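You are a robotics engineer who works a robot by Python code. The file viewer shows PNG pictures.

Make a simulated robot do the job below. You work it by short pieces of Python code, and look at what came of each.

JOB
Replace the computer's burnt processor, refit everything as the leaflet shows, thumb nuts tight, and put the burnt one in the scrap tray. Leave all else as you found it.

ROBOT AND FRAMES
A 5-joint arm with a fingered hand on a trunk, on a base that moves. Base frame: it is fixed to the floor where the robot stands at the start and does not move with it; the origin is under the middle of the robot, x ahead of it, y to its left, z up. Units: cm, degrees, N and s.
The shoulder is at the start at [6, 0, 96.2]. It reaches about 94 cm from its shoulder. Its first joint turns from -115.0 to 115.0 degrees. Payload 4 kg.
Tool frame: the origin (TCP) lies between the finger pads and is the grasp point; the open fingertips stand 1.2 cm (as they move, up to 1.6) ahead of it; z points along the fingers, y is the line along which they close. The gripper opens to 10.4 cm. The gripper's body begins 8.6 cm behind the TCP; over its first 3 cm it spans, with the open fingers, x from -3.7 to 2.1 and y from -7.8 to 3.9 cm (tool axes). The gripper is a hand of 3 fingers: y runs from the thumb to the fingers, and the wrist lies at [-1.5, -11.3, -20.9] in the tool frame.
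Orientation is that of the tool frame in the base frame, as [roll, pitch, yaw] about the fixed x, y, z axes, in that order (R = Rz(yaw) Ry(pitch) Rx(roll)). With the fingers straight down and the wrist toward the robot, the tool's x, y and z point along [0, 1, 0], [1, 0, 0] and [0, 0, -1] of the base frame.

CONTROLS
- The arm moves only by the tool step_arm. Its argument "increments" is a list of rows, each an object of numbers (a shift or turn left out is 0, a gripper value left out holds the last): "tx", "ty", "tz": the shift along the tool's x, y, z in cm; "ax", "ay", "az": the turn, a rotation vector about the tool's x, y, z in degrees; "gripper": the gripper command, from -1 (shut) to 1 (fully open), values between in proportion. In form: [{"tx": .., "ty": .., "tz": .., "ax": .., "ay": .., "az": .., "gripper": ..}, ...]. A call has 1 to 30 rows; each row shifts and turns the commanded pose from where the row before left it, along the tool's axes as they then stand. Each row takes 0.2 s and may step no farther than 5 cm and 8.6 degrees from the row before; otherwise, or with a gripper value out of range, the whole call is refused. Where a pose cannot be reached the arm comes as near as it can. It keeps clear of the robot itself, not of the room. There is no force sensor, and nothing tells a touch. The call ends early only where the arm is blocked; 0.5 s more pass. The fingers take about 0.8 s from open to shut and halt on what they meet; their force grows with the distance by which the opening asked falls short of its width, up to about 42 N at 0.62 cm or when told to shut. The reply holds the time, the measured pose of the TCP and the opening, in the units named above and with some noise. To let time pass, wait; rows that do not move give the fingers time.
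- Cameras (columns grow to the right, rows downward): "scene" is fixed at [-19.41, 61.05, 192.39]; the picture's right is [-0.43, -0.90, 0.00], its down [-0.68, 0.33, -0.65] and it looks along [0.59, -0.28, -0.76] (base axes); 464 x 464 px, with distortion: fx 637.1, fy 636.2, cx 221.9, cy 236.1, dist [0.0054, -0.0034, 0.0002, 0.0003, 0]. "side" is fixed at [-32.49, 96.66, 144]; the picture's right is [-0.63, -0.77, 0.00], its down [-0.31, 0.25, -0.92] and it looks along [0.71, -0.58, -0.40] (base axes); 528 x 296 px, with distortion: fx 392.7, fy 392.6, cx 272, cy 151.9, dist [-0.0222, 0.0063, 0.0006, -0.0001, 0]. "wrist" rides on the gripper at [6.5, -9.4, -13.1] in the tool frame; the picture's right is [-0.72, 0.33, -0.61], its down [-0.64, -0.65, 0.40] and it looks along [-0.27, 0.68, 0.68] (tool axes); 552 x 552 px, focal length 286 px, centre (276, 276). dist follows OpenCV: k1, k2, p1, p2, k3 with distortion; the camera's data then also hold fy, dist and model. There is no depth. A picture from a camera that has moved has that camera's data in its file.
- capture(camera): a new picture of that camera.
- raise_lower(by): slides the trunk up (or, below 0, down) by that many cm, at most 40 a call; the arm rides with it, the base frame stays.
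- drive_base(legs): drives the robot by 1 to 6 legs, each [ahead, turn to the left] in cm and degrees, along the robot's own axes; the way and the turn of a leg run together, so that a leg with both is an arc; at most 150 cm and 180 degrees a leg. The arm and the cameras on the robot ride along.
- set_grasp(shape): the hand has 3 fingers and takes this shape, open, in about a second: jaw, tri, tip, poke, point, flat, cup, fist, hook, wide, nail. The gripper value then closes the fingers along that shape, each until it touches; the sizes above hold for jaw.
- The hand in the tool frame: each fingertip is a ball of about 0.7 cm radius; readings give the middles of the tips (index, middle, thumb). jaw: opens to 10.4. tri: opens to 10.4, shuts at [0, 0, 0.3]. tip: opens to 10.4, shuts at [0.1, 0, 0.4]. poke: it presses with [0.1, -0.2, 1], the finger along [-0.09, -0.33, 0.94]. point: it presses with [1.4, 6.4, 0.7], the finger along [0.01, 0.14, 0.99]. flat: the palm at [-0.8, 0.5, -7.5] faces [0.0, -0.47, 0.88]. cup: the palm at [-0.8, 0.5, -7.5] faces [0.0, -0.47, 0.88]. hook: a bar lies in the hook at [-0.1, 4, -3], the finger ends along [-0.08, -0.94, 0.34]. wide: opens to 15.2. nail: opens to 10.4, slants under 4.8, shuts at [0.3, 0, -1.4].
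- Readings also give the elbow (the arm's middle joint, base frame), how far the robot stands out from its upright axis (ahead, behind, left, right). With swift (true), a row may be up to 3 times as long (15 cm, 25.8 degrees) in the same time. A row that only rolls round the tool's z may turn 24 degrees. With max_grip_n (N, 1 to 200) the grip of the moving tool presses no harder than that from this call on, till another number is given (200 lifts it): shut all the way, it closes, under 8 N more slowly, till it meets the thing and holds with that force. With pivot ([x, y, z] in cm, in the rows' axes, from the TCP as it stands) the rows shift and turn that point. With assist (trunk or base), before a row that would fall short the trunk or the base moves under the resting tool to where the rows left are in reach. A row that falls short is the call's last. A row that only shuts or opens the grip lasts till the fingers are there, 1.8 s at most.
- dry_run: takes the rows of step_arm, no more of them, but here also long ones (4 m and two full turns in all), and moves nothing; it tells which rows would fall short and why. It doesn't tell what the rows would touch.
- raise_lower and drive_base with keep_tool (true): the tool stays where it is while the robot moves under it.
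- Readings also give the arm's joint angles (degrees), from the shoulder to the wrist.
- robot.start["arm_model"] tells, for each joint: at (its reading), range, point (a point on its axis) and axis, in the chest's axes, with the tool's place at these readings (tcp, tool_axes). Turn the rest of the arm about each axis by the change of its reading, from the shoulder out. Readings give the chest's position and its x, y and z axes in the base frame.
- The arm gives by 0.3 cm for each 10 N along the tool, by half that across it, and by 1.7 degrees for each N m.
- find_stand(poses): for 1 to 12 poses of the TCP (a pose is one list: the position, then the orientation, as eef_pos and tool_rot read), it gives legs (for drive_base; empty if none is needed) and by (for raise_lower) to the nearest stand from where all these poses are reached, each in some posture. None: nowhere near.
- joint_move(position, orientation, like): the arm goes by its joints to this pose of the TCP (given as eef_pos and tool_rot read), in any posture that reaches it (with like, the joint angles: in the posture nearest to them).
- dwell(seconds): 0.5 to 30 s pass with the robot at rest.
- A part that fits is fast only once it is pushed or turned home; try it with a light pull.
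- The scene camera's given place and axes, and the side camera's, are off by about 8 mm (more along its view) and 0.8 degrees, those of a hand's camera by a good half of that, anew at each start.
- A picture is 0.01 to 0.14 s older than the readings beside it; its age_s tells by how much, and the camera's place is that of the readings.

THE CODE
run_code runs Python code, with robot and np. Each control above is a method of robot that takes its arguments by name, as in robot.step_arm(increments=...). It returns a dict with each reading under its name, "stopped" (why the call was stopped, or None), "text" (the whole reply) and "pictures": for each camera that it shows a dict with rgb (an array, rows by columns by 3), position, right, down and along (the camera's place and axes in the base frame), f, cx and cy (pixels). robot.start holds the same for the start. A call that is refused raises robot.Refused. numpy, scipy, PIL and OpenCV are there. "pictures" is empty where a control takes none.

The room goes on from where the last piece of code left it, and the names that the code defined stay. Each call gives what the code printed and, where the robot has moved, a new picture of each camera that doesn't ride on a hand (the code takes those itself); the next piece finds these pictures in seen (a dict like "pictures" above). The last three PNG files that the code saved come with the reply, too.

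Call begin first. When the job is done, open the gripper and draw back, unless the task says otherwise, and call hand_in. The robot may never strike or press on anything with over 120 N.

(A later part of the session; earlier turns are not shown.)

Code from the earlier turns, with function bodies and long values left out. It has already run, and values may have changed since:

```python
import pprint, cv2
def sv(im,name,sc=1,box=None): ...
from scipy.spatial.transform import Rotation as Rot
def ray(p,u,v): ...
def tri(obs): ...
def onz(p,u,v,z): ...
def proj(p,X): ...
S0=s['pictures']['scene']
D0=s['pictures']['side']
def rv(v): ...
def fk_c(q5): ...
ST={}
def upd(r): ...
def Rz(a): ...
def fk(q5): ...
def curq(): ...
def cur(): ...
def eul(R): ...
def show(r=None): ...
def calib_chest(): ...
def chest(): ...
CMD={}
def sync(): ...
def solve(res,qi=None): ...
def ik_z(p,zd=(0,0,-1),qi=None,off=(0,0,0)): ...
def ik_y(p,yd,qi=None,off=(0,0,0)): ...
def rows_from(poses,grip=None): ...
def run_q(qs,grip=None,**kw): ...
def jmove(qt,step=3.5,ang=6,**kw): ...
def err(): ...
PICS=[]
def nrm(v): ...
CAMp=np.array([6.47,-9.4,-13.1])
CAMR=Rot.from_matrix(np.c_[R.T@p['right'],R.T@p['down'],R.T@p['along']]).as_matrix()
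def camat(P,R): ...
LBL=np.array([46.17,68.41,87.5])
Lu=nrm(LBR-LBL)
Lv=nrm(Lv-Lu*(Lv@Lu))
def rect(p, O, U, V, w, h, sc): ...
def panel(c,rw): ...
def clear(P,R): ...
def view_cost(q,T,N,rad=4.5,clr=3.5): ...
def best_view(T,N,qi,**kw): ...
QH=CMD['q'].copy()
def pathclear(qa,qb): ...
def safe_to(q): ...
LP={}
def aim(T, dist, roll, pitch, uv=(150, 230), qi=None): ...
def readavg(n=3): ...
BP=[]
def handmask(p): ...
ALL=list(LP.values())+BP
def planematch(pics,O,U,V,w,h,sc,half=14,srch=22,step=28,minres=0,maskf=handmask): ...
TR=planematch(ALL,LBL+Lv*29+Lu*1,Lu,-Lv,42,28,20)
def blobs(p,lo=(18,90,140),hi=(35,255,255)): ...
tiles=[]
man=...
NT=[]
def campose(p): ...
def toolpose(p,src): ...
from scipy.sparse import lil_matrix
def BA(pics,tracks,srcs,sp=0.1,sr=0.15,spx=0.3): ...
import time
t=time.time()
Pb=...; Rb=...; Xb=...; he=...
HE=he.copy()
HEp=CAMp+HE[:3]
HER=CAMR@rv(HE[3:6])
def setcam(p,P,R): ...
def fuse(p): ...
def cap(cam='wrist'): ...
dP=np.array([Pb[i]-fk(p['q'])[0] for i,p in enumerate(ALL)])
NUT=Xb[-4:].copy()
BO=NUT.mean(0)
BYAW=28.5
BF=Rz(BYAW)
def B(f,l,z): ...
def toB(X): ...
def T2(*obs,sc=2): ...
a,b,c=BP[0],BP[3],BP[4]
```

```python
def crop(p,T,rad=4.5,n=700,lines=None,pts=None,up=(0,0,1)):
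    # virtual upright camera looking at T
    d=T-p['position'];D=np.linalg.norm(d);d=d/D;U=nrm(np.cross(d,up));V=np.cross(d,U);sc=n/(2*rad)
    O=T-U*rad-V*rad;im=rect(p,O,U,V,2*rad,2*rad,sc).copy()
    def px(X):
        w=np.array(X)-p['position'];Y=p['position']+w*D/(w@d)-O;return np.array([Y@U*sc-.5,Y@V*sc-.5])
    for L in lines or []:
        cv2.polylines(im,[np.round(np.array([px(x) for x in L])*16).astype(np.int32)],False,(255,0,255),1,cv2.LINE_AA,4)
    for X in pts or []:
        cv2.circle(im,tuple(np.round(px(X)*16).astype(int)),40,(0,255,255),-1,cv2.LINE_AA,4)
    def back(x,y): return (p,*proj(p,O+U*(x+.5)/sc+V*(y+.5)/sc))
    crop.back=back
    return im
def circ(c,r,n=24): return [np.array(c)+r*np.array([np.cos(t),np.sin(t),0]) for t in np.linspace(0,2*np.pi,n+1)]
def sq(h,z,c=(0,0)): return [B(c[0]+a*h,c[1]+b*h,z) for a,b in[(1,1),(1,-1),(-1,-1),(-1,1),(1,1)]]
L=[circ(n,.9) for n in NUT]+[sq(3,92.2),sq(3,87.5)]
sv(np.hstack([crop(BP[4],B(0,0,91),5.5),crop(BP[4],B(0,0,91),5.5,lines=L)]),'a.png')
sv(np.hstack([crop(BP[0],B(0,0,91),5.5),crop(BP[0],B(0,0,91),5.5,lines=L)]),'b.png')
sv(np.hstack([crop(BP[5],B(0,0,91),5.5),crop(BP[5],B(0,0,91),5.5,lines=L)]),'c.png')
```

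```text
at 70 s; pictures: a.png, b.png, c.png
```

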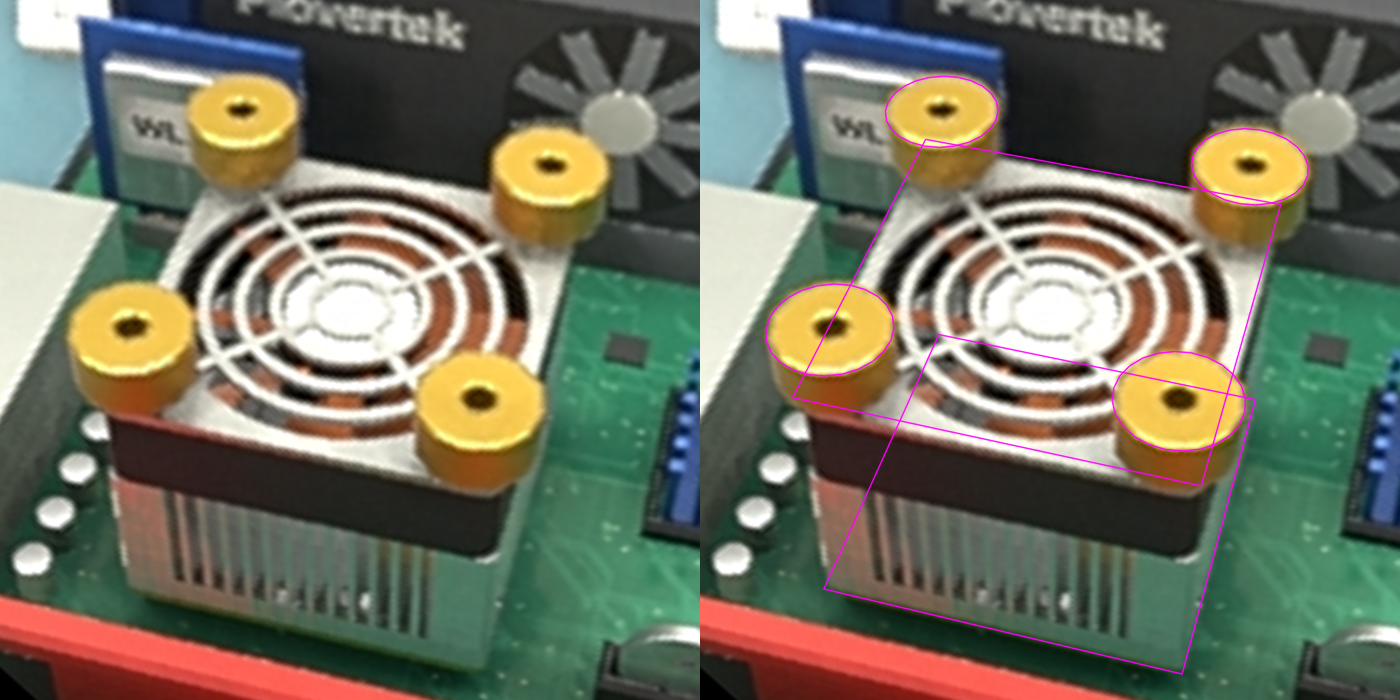

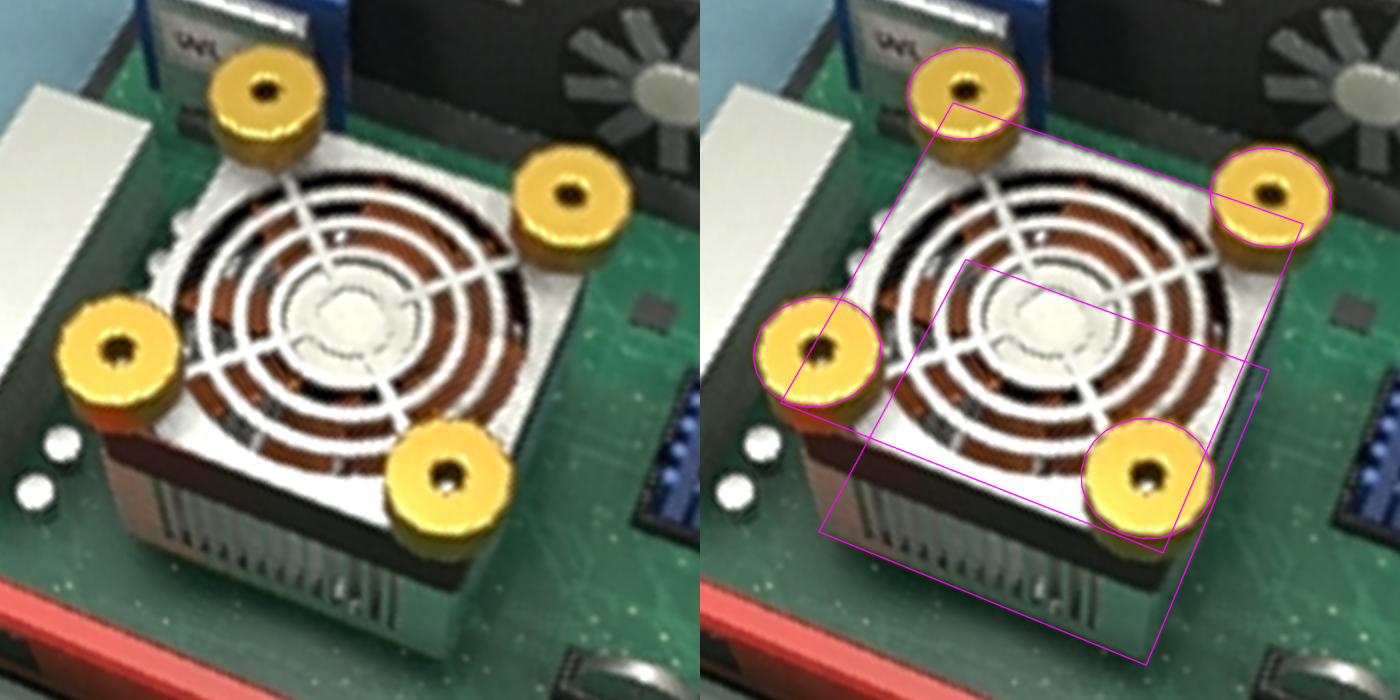

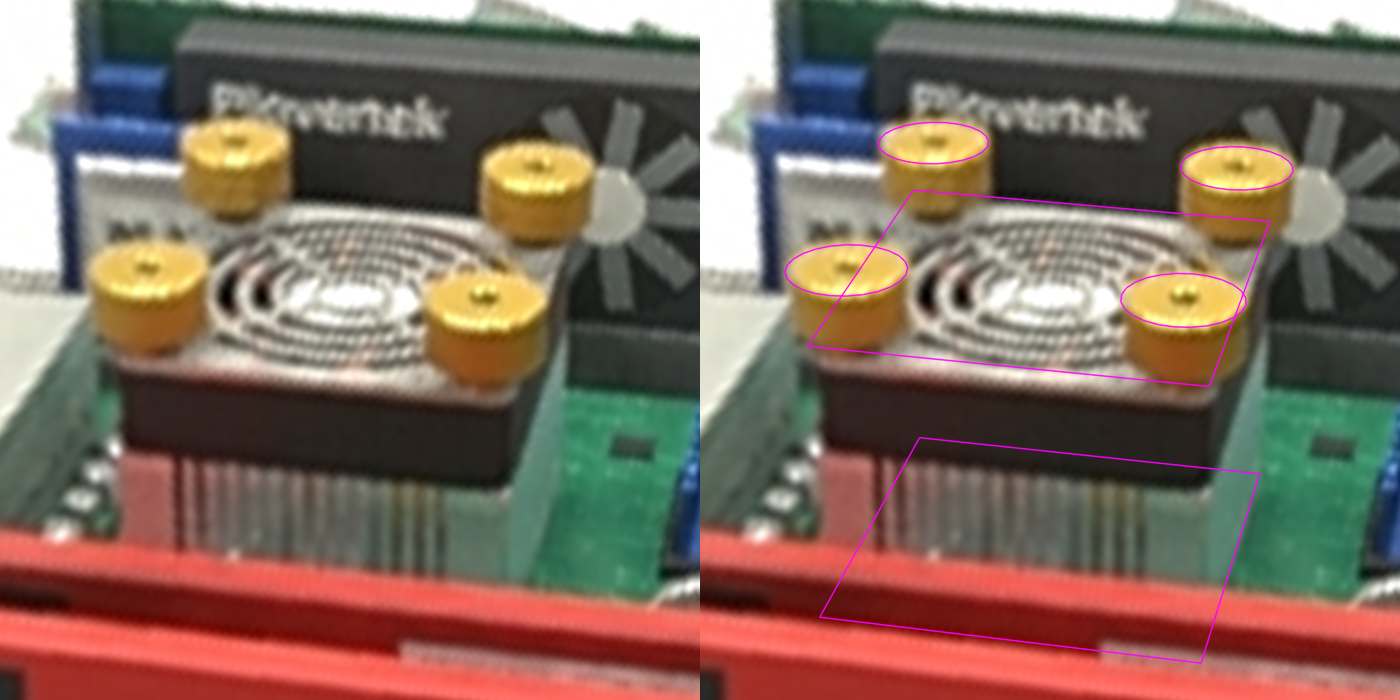

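```python
W0=PICS[0]
print('cabinet corner',tri([(S0,1090/2.5,645/2.5),(D0,938/2.5,575/2.5)]),onz(S0,1090/2.5,645/2.5,0),onz(S0,1160/2.5,665/2.5,0), 'bin',onz(S0,920/2.5,540/2.5,2))
MP=[]
for T,dist,roll,pitch,uv in[([68,1.5,86],30,0,160,(160,260)),([68,1.5,86],30,-30,140,(160,330)),([56,16,86],30,0,160,(160,260)),([56,16,86],32,-25,135,(160,330))]:
    q,e=aim(np.array(T,float),dist,roll,pitch,uv);P,R=fk(q);print(q,e,P)
    m=(CMD['q']+q)/2
    assert min(fk(CMD['q']+(q-CMD['q'])*t)[0][2] for t in np.linspace(0,1,11))>95
    jmove(q);p=cap();MP.append(p)
sv(MP[0]['rgb'],'a.png',2);sv(MP[2]['rgb'],'b.png',2)
sv(np.hstack([crop(MP[0],np.array([68,1.5,86]),4.5),crop(MP[1],np.array([68,1.5,86]),4.5)]),'c.png')
```

```text
cabinet corner (array([ 78.56, -73.19,   9.18]), [0.06613767677100253, 0.06613767677100588]) [ 83.41 -79.94   0.  ] [ 75.63 -87.11  -0.  ] bin [111.77 -67.42   2.  ]
[ 7.63 32.57 89.63 37.8   0.  ] 2.1280342898478547e-11 [63.89 -6.08 99.53]
[ -1.84  25.11 104.61  10.27 -30.  ] 1.1742609513421383e-10 [ 65.7    1.61 100.87]
[ -7.1   18.49 111.92  29.59  -0.  ] 5.5575744699876756e-11 [53.96  7.62 99.53]
[-17.6    5.91 131.95  -2.86 -25.  ] 2.674035450832239e-12 [ 51.55  14.45 102.23]
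at 80 s; pictures: scene, side, a.png, b.png, c.png
```

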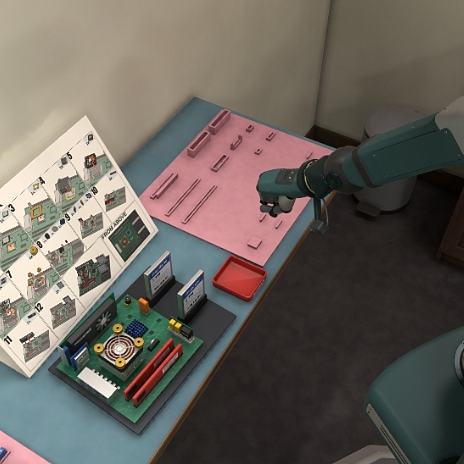

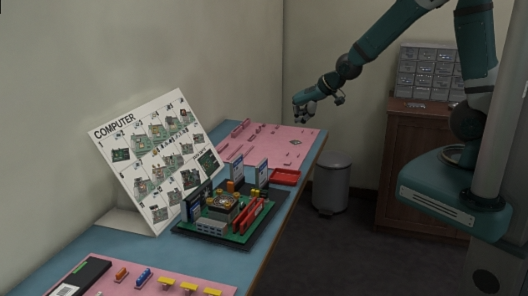

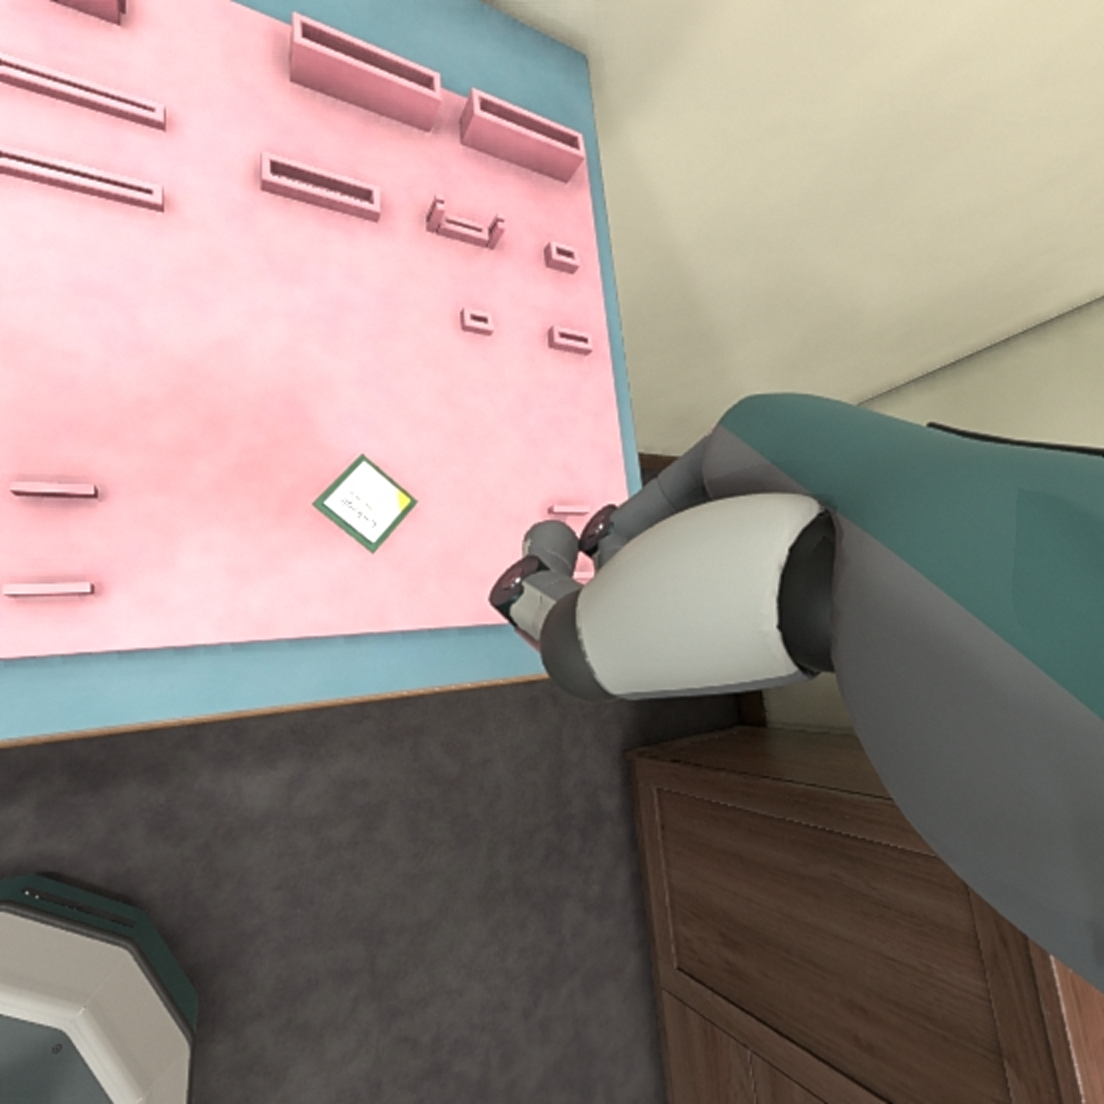

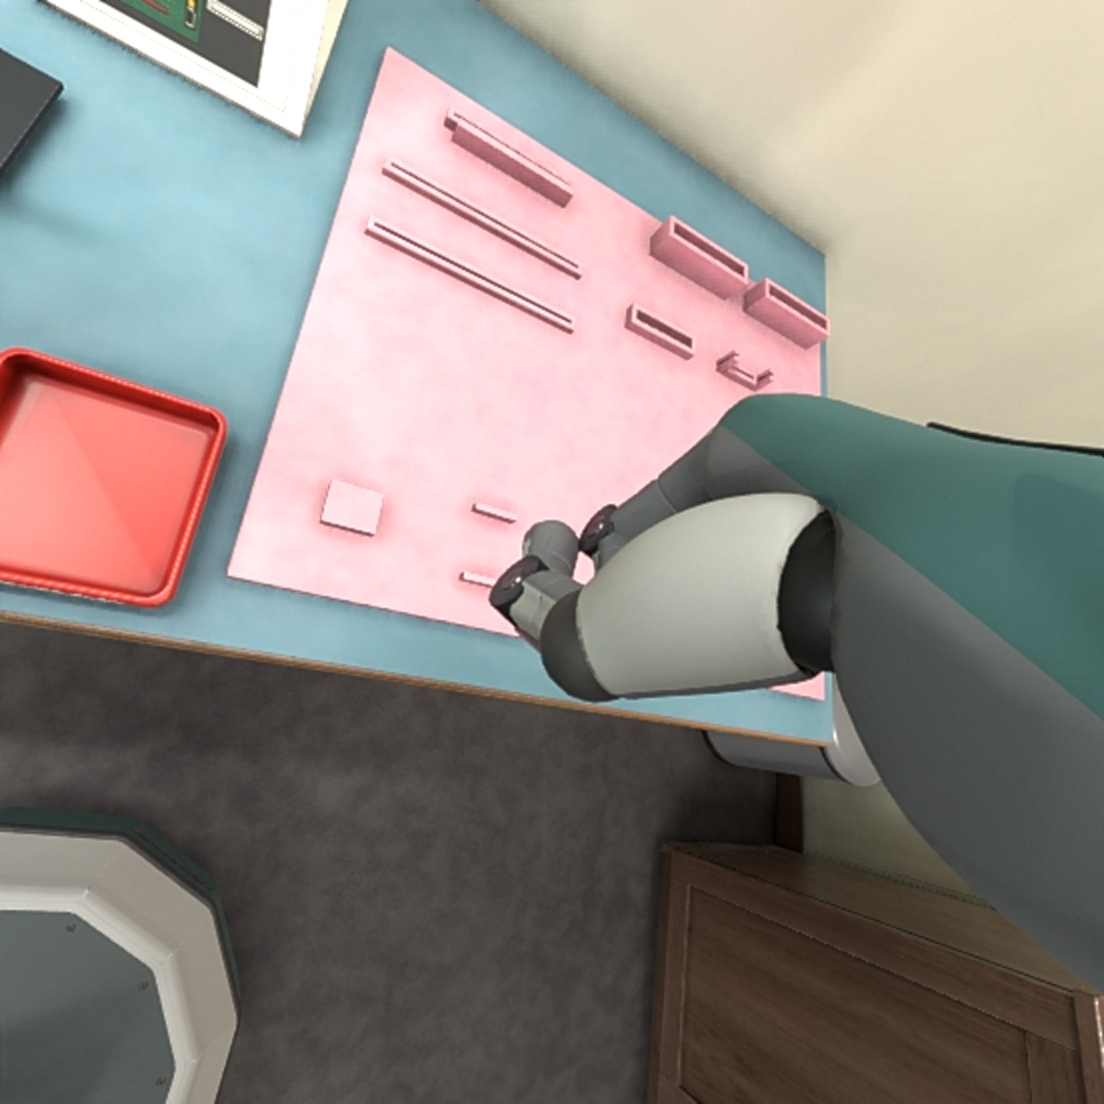

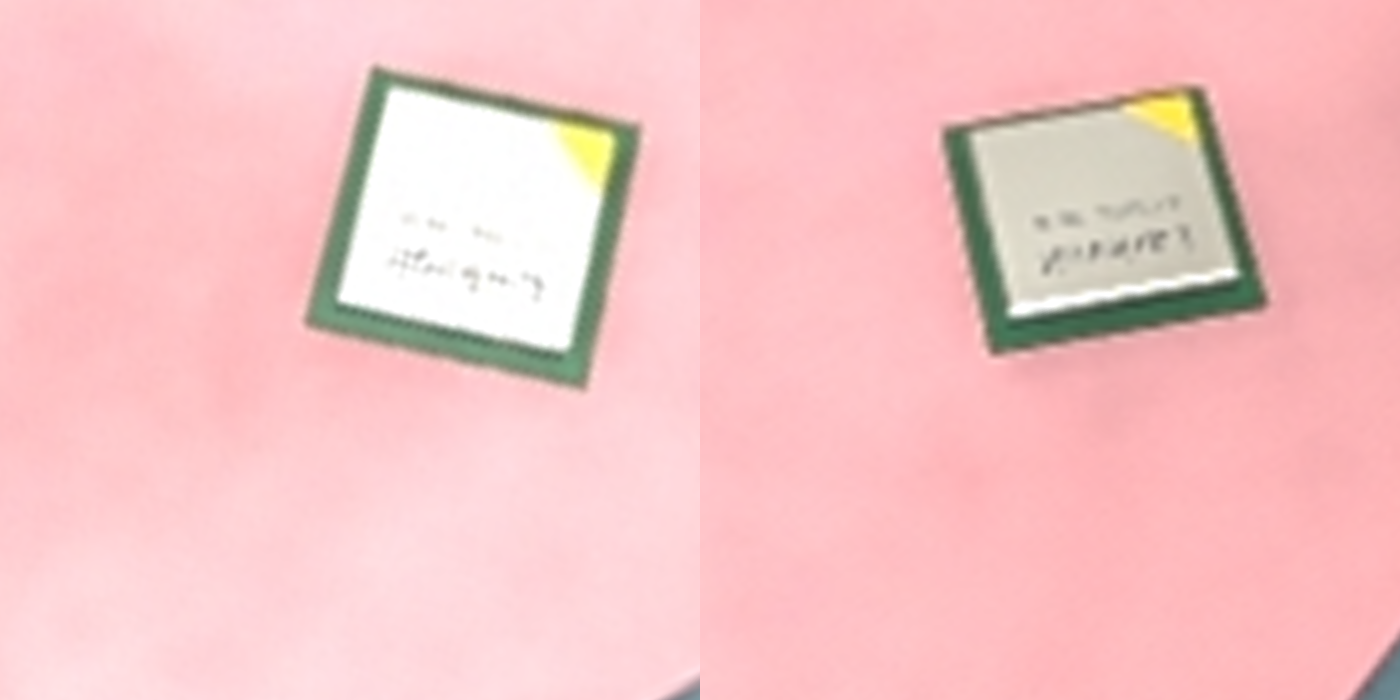

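```python
Tn=np.array([68,1.5,86.])
def TC(views,T,rad,pix,n=700):
    out=[]
    for row in pix:
        obs=[]
        for p,(x,y) in zip(views,row):
            crop.back=None;crop(p,T,rad,n) ;obs.append(crop.back(x%n,y%n))
        X,e=tri(obs);out.append(X);print(X,toB(X),np.round(e,2))
    return np.array(out)
cp=TC(MP[:2],Tn,4.5,[[(373,66),(943,128)],[(642,125),(1204,86)],[(586,390),(1269,303)],[(305,324),(992,353)],[(391,88),(970,133)],[(615,135),(1188,90)],[(566,351),(1238,268)],[(337,300),(1009,307)]])
print(cp[:4].mean(0),[np.linalg.norm(cp[i]-cp[(i+1)%4]) for i in range(4)],np.degrees(np.arctan2(*(cp[0]-cp[3]+cp[1]-cp[2])[1::-1])))
def top(p,c,w,h,z,sc=20):
    return rect(p,B(c[0]+h/2,c[1]+w/2,z),-BF[:,1],-BF[:,0],w,h,sc)
sv(np.vstack([top(MP[2],(-3,-50),60,26,85.9),top(MP[3],(-3,-50),60,26,85.9)]),'a.png')
sv(np.vstack([top(MP[0],(-3,-50),60,26,85.9),top(MP[1],(-3,-50),60,26,85.9)]),'b.png')
```

```text
[72.14  1.58 85.6 ] [  2.76 -58.03  85.6 ] [0.02 0.02]
[71.6  -2.09 85.63] [  0.54 -61.    85.63] [0.02 0.02]
[67.84 -1.55 85.74] [ -2.5  -58.73  85.74] [0.04 0.04]
[68.41  2.13 85.62] [ -0.25 -55.76  85.62] [0.02 0.02]
[71.73  1.31 85.86] [  2.28 -58.07  85.86] [0.03 0.03]
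[71.22 -1.68 86.16] [  0.4  -60.46  86.16] [0.03 0.03]
[68.2  -1.22 86.22] [ -2.03 -58.61  86.22] [0.05 0.05]
[68.64  1.77 86.18] [ -0.23 -56.19  86.18] [0.06 0.06]
[70.    0.02 85.65] [np.float64(3.7115579480126626), np.float64(3.7951944679388228), np.float64(3.7293040208100043), np.float64(3.765495435765795)] -8.304943067007684
at 80 s; pictures: a.png, b.png
```

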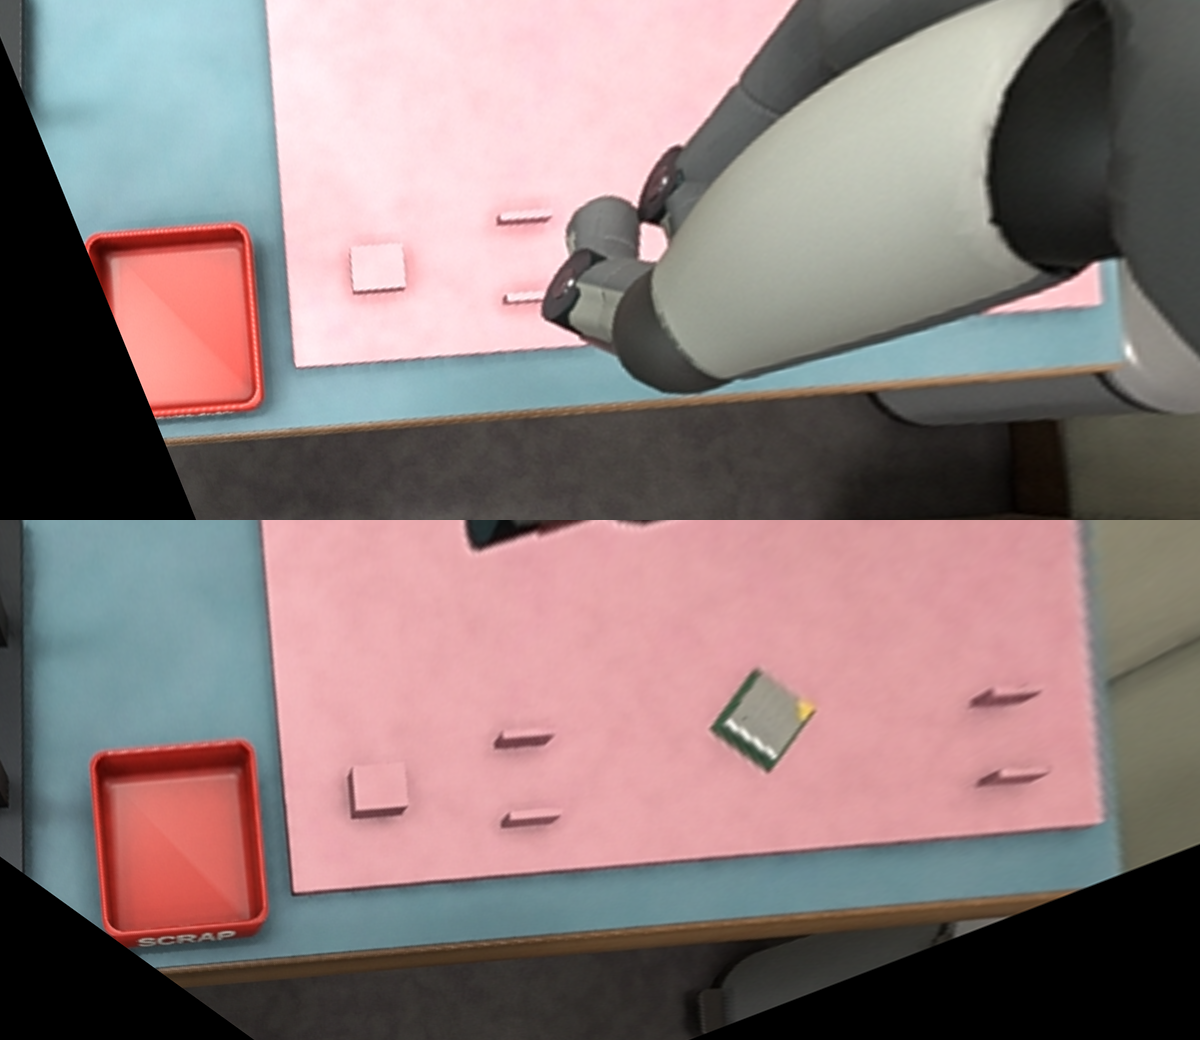

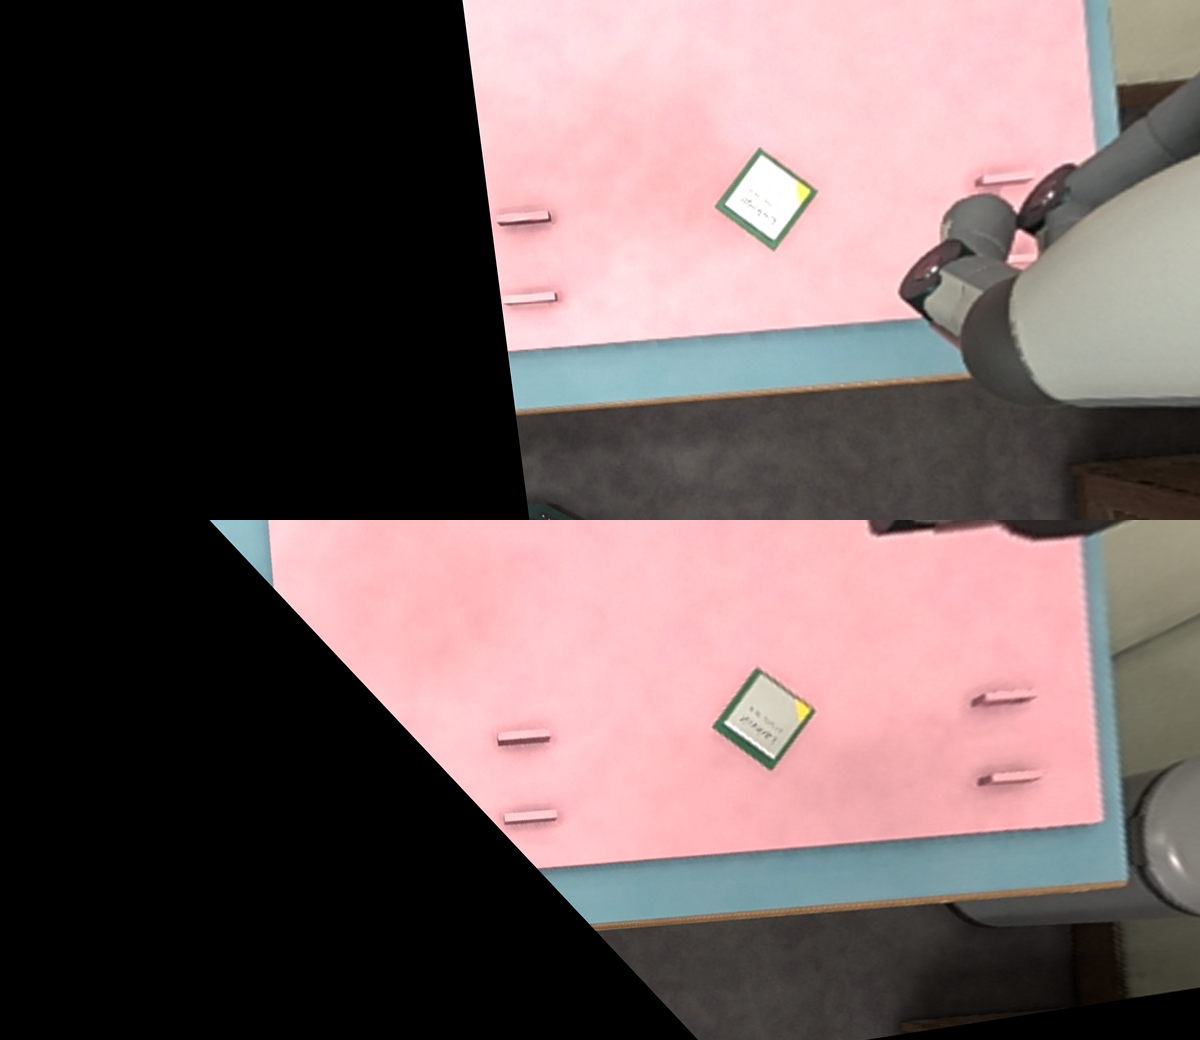

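```python
jmove(QH)
def grip(g,n=1,**kw):
    r=upd(robot.step_arm(increments=[{'gripper':float(g)}]+[{} for _ in range(n-1)] if n>1 else [{'gripper':float(g)}],**kw));return r
SH={};tiles=[]
for shape in['tip','nail','jaw']:
    upd(robot.set_grasp(shape=shape));row=[]
    for g in[1,0.4,0.2,0,-0.2,-0.4,-0.6,-0.8,-1]:
        grip(g);SH[shape,g]=(ST['finger_gap'],np.array(ST['fingertips']));print(shape,g,ST['finger_gap'],ST['fingertips'],ST['time'])
        if g in(0.2,-0.6):
            p=cap();row.append(cv2.resize(p['rgb'][180:460,140:420],None,fx=1.5,fy=1.5));d=cap('side');row.append(cv2.resize(d['rgb'][20:125,240:345],None,fx=4,fy=4,interpolation=cv2.INTER_CUBIC))
    tiles.append(np.hstack(row))
sv(np.vstack(tiles),'a.png')
grip(1)
```

```text
tip 1 9.13 [[-0.04, 5.88, 0.14], [-0.87, -0.42, -4.62], [0.01, -5.96, 0.14]] 84.7
tip 0.4 7.3 [[-0.02, 4.19, 0.38], [-0.87, -0.42, -4.62], [-0.05, -4.38, 0.33]] 86.2
tip 0.2 6.11 [[-0.01, 3.84, 0.4], [-0.87, -0.42, -4.62], [-0.02, -3.78, 0.24]] 87.3
tip 0 4.95 [[0.06, 3.17, 0.38], [-0.87, -0.42, -4.62], [0.01, -3.3, 0.29]] 88.2
tip -0.2 3.98 [[0.12, 2.7, 0.43], [-0.87, -0.42, -4.62], [-0.01, -2.75, 0.32]] 89.1
tip -0.4 2.83 [[-0.05, 2.17, 0.39], [-0.87, -0.42, -4.62], [-0.02, -2.26, 0.24]] 89.9
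tip -0.6 1.48 [[0.15, 0.59, 0.14], [-0.93, -0.42, -4.91], [0.08, -0.67, -0.03]] 90.8
tip -0.8 0.91 [[0.08, 0.91, 0.3], [-0.84, -0.44, -4.81], [-0.02, -0.85, 0.25]] 92.0
tip -1 0.02 [[0.26, 0.07, 0.35], [-0.85, -0.42, -4.88], [-0.08, -0.58, 0.26]] 92.9
nail 1 9.37 [[-0.06, 5.59, 0.27], [-0.94, -0.45, -4.77], [0.04, -5.93, 0.07]] 94.8
nail 0.4 7.2 [[-0.02, 4.34, 0.4], [-0.94, -0.45, -4.77], [0.05, -4.41, 0.31]] 96.4
nail 0.2 6.2 [[-0.04, 3.77, -0.3], [-0.94, -0.45, -4.77], [-0.1, -3.79, -0.34]] 97.7
nail 0 3.87 [[0.16, 2.1, -1.25], [-0.97, -0.46, -5.02], [-0.02, -2.31, -1.23]] 98.6
nail -0.2 4.23 [[0.08, 2.67, -1.39], [-0.95, -0.35, -4.65], [0.12, -2.92, -1.46]] 99.6
nail -0.4 3.11 [[0.26, 2.18, -1.43], [-0.95, -0.35, -4.65], [0.1, -2.41, -1.59]] 100.7
nail -0.6 2.05 [[0.11, 1.73, -1.39], [-0.95, -0.35, -4.65], [0.22, -1.79, -1.5]] 101.9
nail -0.8 1.1 [[0.27, 1.16, -1.46], [-0.95, -0.38, -4.78], [0.33, -1.25, -1.53]] 103.0
nail -1 0.0 [[0.59, 0.31, -1.4], [-0.95, -0.38, -4.78], [0.24, -0.73, -1.53]] 104.1
jaw 1 9.71 [[0.61, 5.75, 0.27], [-1.09, 5.98, 0.42], [0.0, -5.96, 0.13]] 105.7
jaw 0.4 7.14 [[0.57, 4.23, 0.45], [-1.08, 4.3, 0.39], [-0.07, -4.53, 0.3]] 107.6
jaw 0.2 6.09 [[0.64, 3.71, 0.38], [-1.09, 3.7, 0.37], [-0.02, -3.69, 0.33]] 108.5
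jaw 0 4.87 [[0.55, 3.24, 0.4], [-1.1, 3.33, 0.39], [0.0, -3.14, 0.27]] 109.4
jaw -0.2 3.88 [[0.54, 2.66, 0.44], [-1.15, 2.76, 0.38], [-0.04, -2.68, 0.33]] 110.3
jaw -0.4 2.68 [[0.65, 1.61, 0.22], [-1.15, 1.95, 0.28], [0.09, -1.1, -0.02]] 111.2
jaw -0.6 1.73 [[0.62, 1.49, 0.45], [-1.13, 1.72, 0.38], [0.02, -1.31, 0.17]] 112.1
jaw -0.8 1.0 [[0.6, 1.2, 0.41], [-1.14, 1.32, 0.43], [0.04, -1.05, 0.18]] 113.2
jaw -1 0.0 [[0.58, 0.32, 0.41], [-1.21, 0.15, 0.2], [-0.11, -0.27, 0.05]] 114.3
at 120 s; pictures: scene, side, a.png
```

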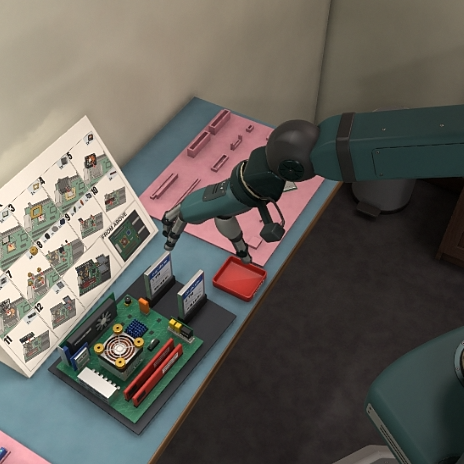

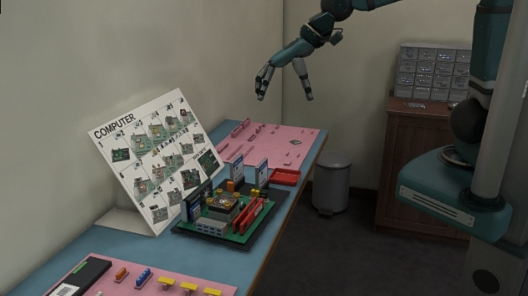

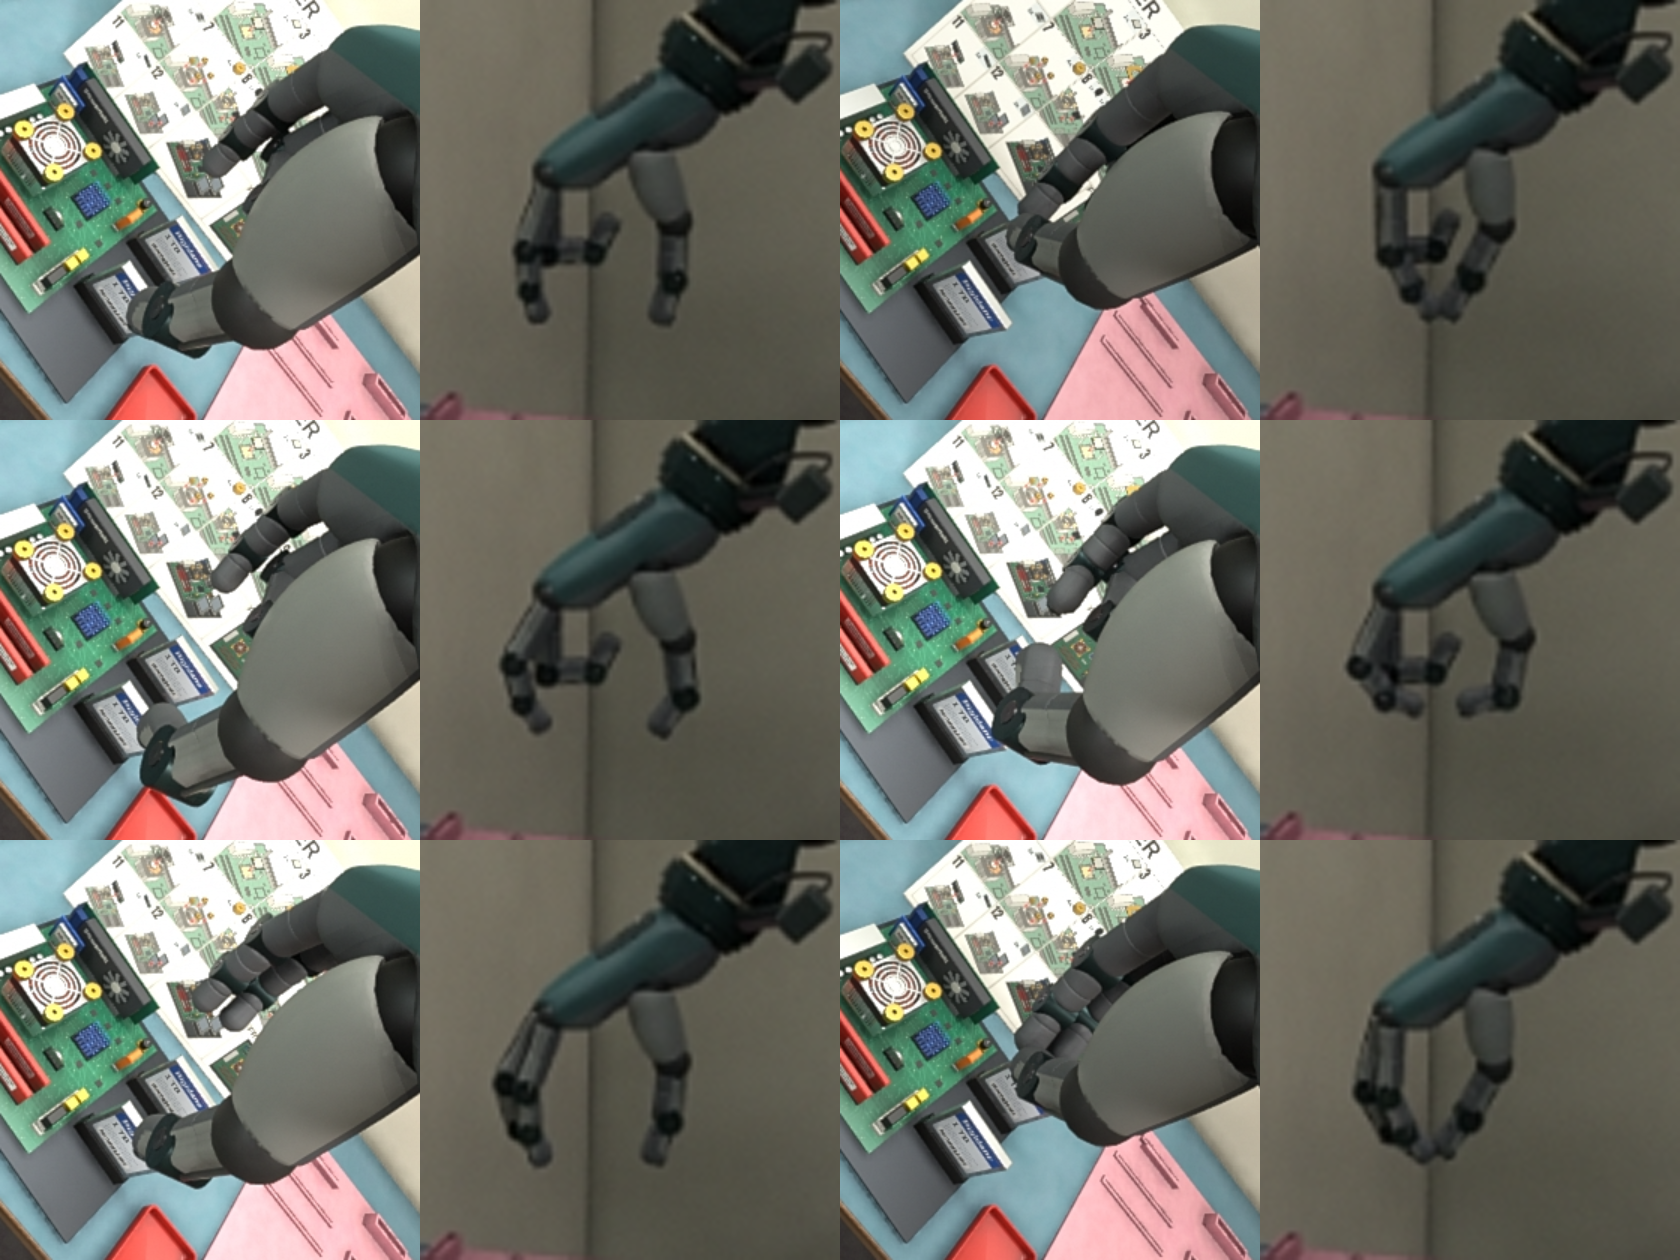

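```python
upd(robot.set_grasp(shape='tip'))
def tipgap(): t=np.array(ST['fingertips']);return round(t[0,1]-t[2,1]-1.4,2)
def pr(tag): print(tag,ST['finger_gap'],tipgap(),ST['fingertips'][0],ST['fingertips'][2],ST['time'])
for g in[-0.2,-0.4,-0.6,-0.4,-0.5,-0.6,-0.45,-0.6,-0.7,-0.4]:
    grip(g);pr(g);upd(robot.dwell(seconds=1));pr('   wait')
print('ramps')
def ramp(g0,g1,n,hold=2,**kw):
    return upd(robot.step_arm(increments=[{'gripper':float(g)} for g in np.linspace(g0,g1,n+1)[1:]]+[{'gripper':float(g1)}]*hold,**kw))
ramp(-0.4,0.3,4);pr(0.3);ramp(0.3,-0.45,8);pr(-.45);ramp(-0.45,-0.6,2);pr(-.6);ramp(-.6,-.45,1);pr(-.45)
print(robot.dwell(seconds=.5)['text'])
```

```text
-0.2 4.1 4.32 [0.01, 2.73, 0.43] [0.02, -2.99, 0.36] 124.7
   wait 4.11 4.32 [0.01, 2.73, 0.43] [0.02, -2.99, 0.36] 125.7
-0.4 2.68 1.3 [0.06, 1.3, 0.19] [0.07, -1.4, 0.12] 126.6
   wait 2.83 3.17 [-0.01, 2.28, 0.4] [0.02, -2.29, 0.28] 127.6
-0.6 1.8 2.09 [0.07, 1.72, 0.42] [-0.06, -1.77, 0.29] 128.7
   wait 2.02 2.12 [0.07, 1.72, 0.42] [-0.03, -1.8, 0.26] 129.7
-0.4 3.02 3.06 [0.01, 2.25, 0.39] [-0.01, -2.21, 0.23] 130.4
   wait 3.03 3.06 [0.01, 2.25, 0.39] [-0.01, -2.21, 0.23] 131.4
-0.5 2.64 2.31 [0.08, 1.83, 0.38] [-0.05, -1.88, 0.19] 131.8
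   wait 2.64 2.63 [-0.05, 1.93, 0.43] [0.0, -2.1, 0.38] 132.8
-0.6 1.95 1.91 [-0.02, 1.64, 0.22] [-0.01, -1.67, 0.29] 133.7
   wait 1.97 2.13 [-0.06, 1.79, 0.4] [-0.04, -1.74, 0.33] 134.7
-0.45 2.7 2.93 [0.12, 2.15, 0.42] [0.04, -2.18, 0.39] 135.3
   wait 2.68 2.93 [0.12, 2.15, 0.42] [0.04, -2.18, 0.39] 136.3
-0.6 1.75 1.96 [0.06, 1.62, 0.45] [0.0, -1.74, 0.31] 137.4
   wait 2.01 2.1 [0.07, 1.7, 0.33] [0.02, -1.8, 0.25] 138.4
-0.7 1.29 1.46 [0.03, 1.37, 0.35] [0.02, -1.49, 0.29] 139.5
   wait 1.51 1.84 [0.03, 1.51, 0.45] [-0.03, -1.73, 0.28] 140.5
-0.4 3.07 3.05 [0.09, 2.19, 0.36] [-0.05, -2.26, 0.36] 141.3
   wait 3.07 3.05 [0.09, 2.19, 0.36] [-0.05, -2.26, 0.36] 142.3
ramps
0.3 6.79 6.96 [-0.03, 4.1, 0.44] [-0.08, -4.26, 0.23] 144.5
-0.45 2.88 2.87 [-0.02, 2.07, 0.37] [0.01, -2.2, 0.33] 147.5
-0.6 2.06 2.09 [0.08, 1.67, 0.42] [0.04, -1.82, 0.24] 148.9
-0.45 2.94 2.9 [-0.05, 2.09, 0.41] [-0.05, -2.21, 0.26] 149.9
time: 150.4
eef_pos: [35.94, 36.12, 118.17]
tool_rot: [-179.9, 0.0, 138.6]
finger_gap: 2.94
shape: tip
fingertips: [[-0.05, 2.09, 0.41], [-0.94, -0.41, -4.71], [-0.05, -2.21, 0.26]]
joint angles: [-48.5, -5.3, 0.0, 112.8, 0.0, 35.4, 0.0]
elbow: [6.04, 0.53, 146.22]
trunk travel left (down, up): [-63.5, 35.5]
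robot x, y, heading: [-0.13, -0.04, 0.3]
stands out: [40.3, 28.6, 40.4, 32.6]
chest position: [-0.07, 0.0, 112.14]
chest axes: [[1.0, 0.0, 0.0], [0.0, 1.0, -0.0001], [0.0, 0.0001, 1.0]]
at 150 s; pictures: scene, side
```

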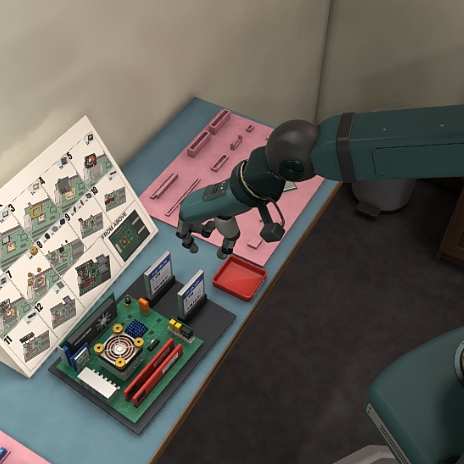

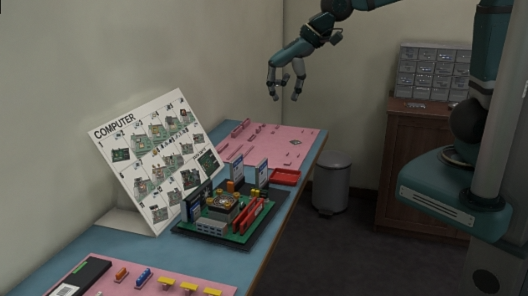

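```python
q=QH.copy();q[0]=-105;q[3]+=25;jmove(q);a=cap()
q[4]=-60;q[0]=-110;jmove(q);b=cap()
sv(np.hstack([a['rgb'],b['rgb']]),'a.png',1.4)
print(a['position'],a['along'],b['along'])
for p,name in((a,'b.png'),(b,'c.png')):
    im=rect(p,np.array([80.,130,0]),np.array([0,-1.,0]),np.array([-1.,0,0]),170,170,4).copy()
    for c in[(0,0),(-7.55,29.44),(-18,46)]: cv2.circle(im,(int((130-c[1])*4),int((80-c[0])*4)),35*4,(255,255,0),1)
    sv(im,name)
jmove(QH)
```

```text
[-10.38  30.79 131.31] [ 0.17  0.39 -0.91] [ 0.12  0.43 -0.9 ]
at 157 s; pictures: scene, side, a.png, b.png, c.png
```

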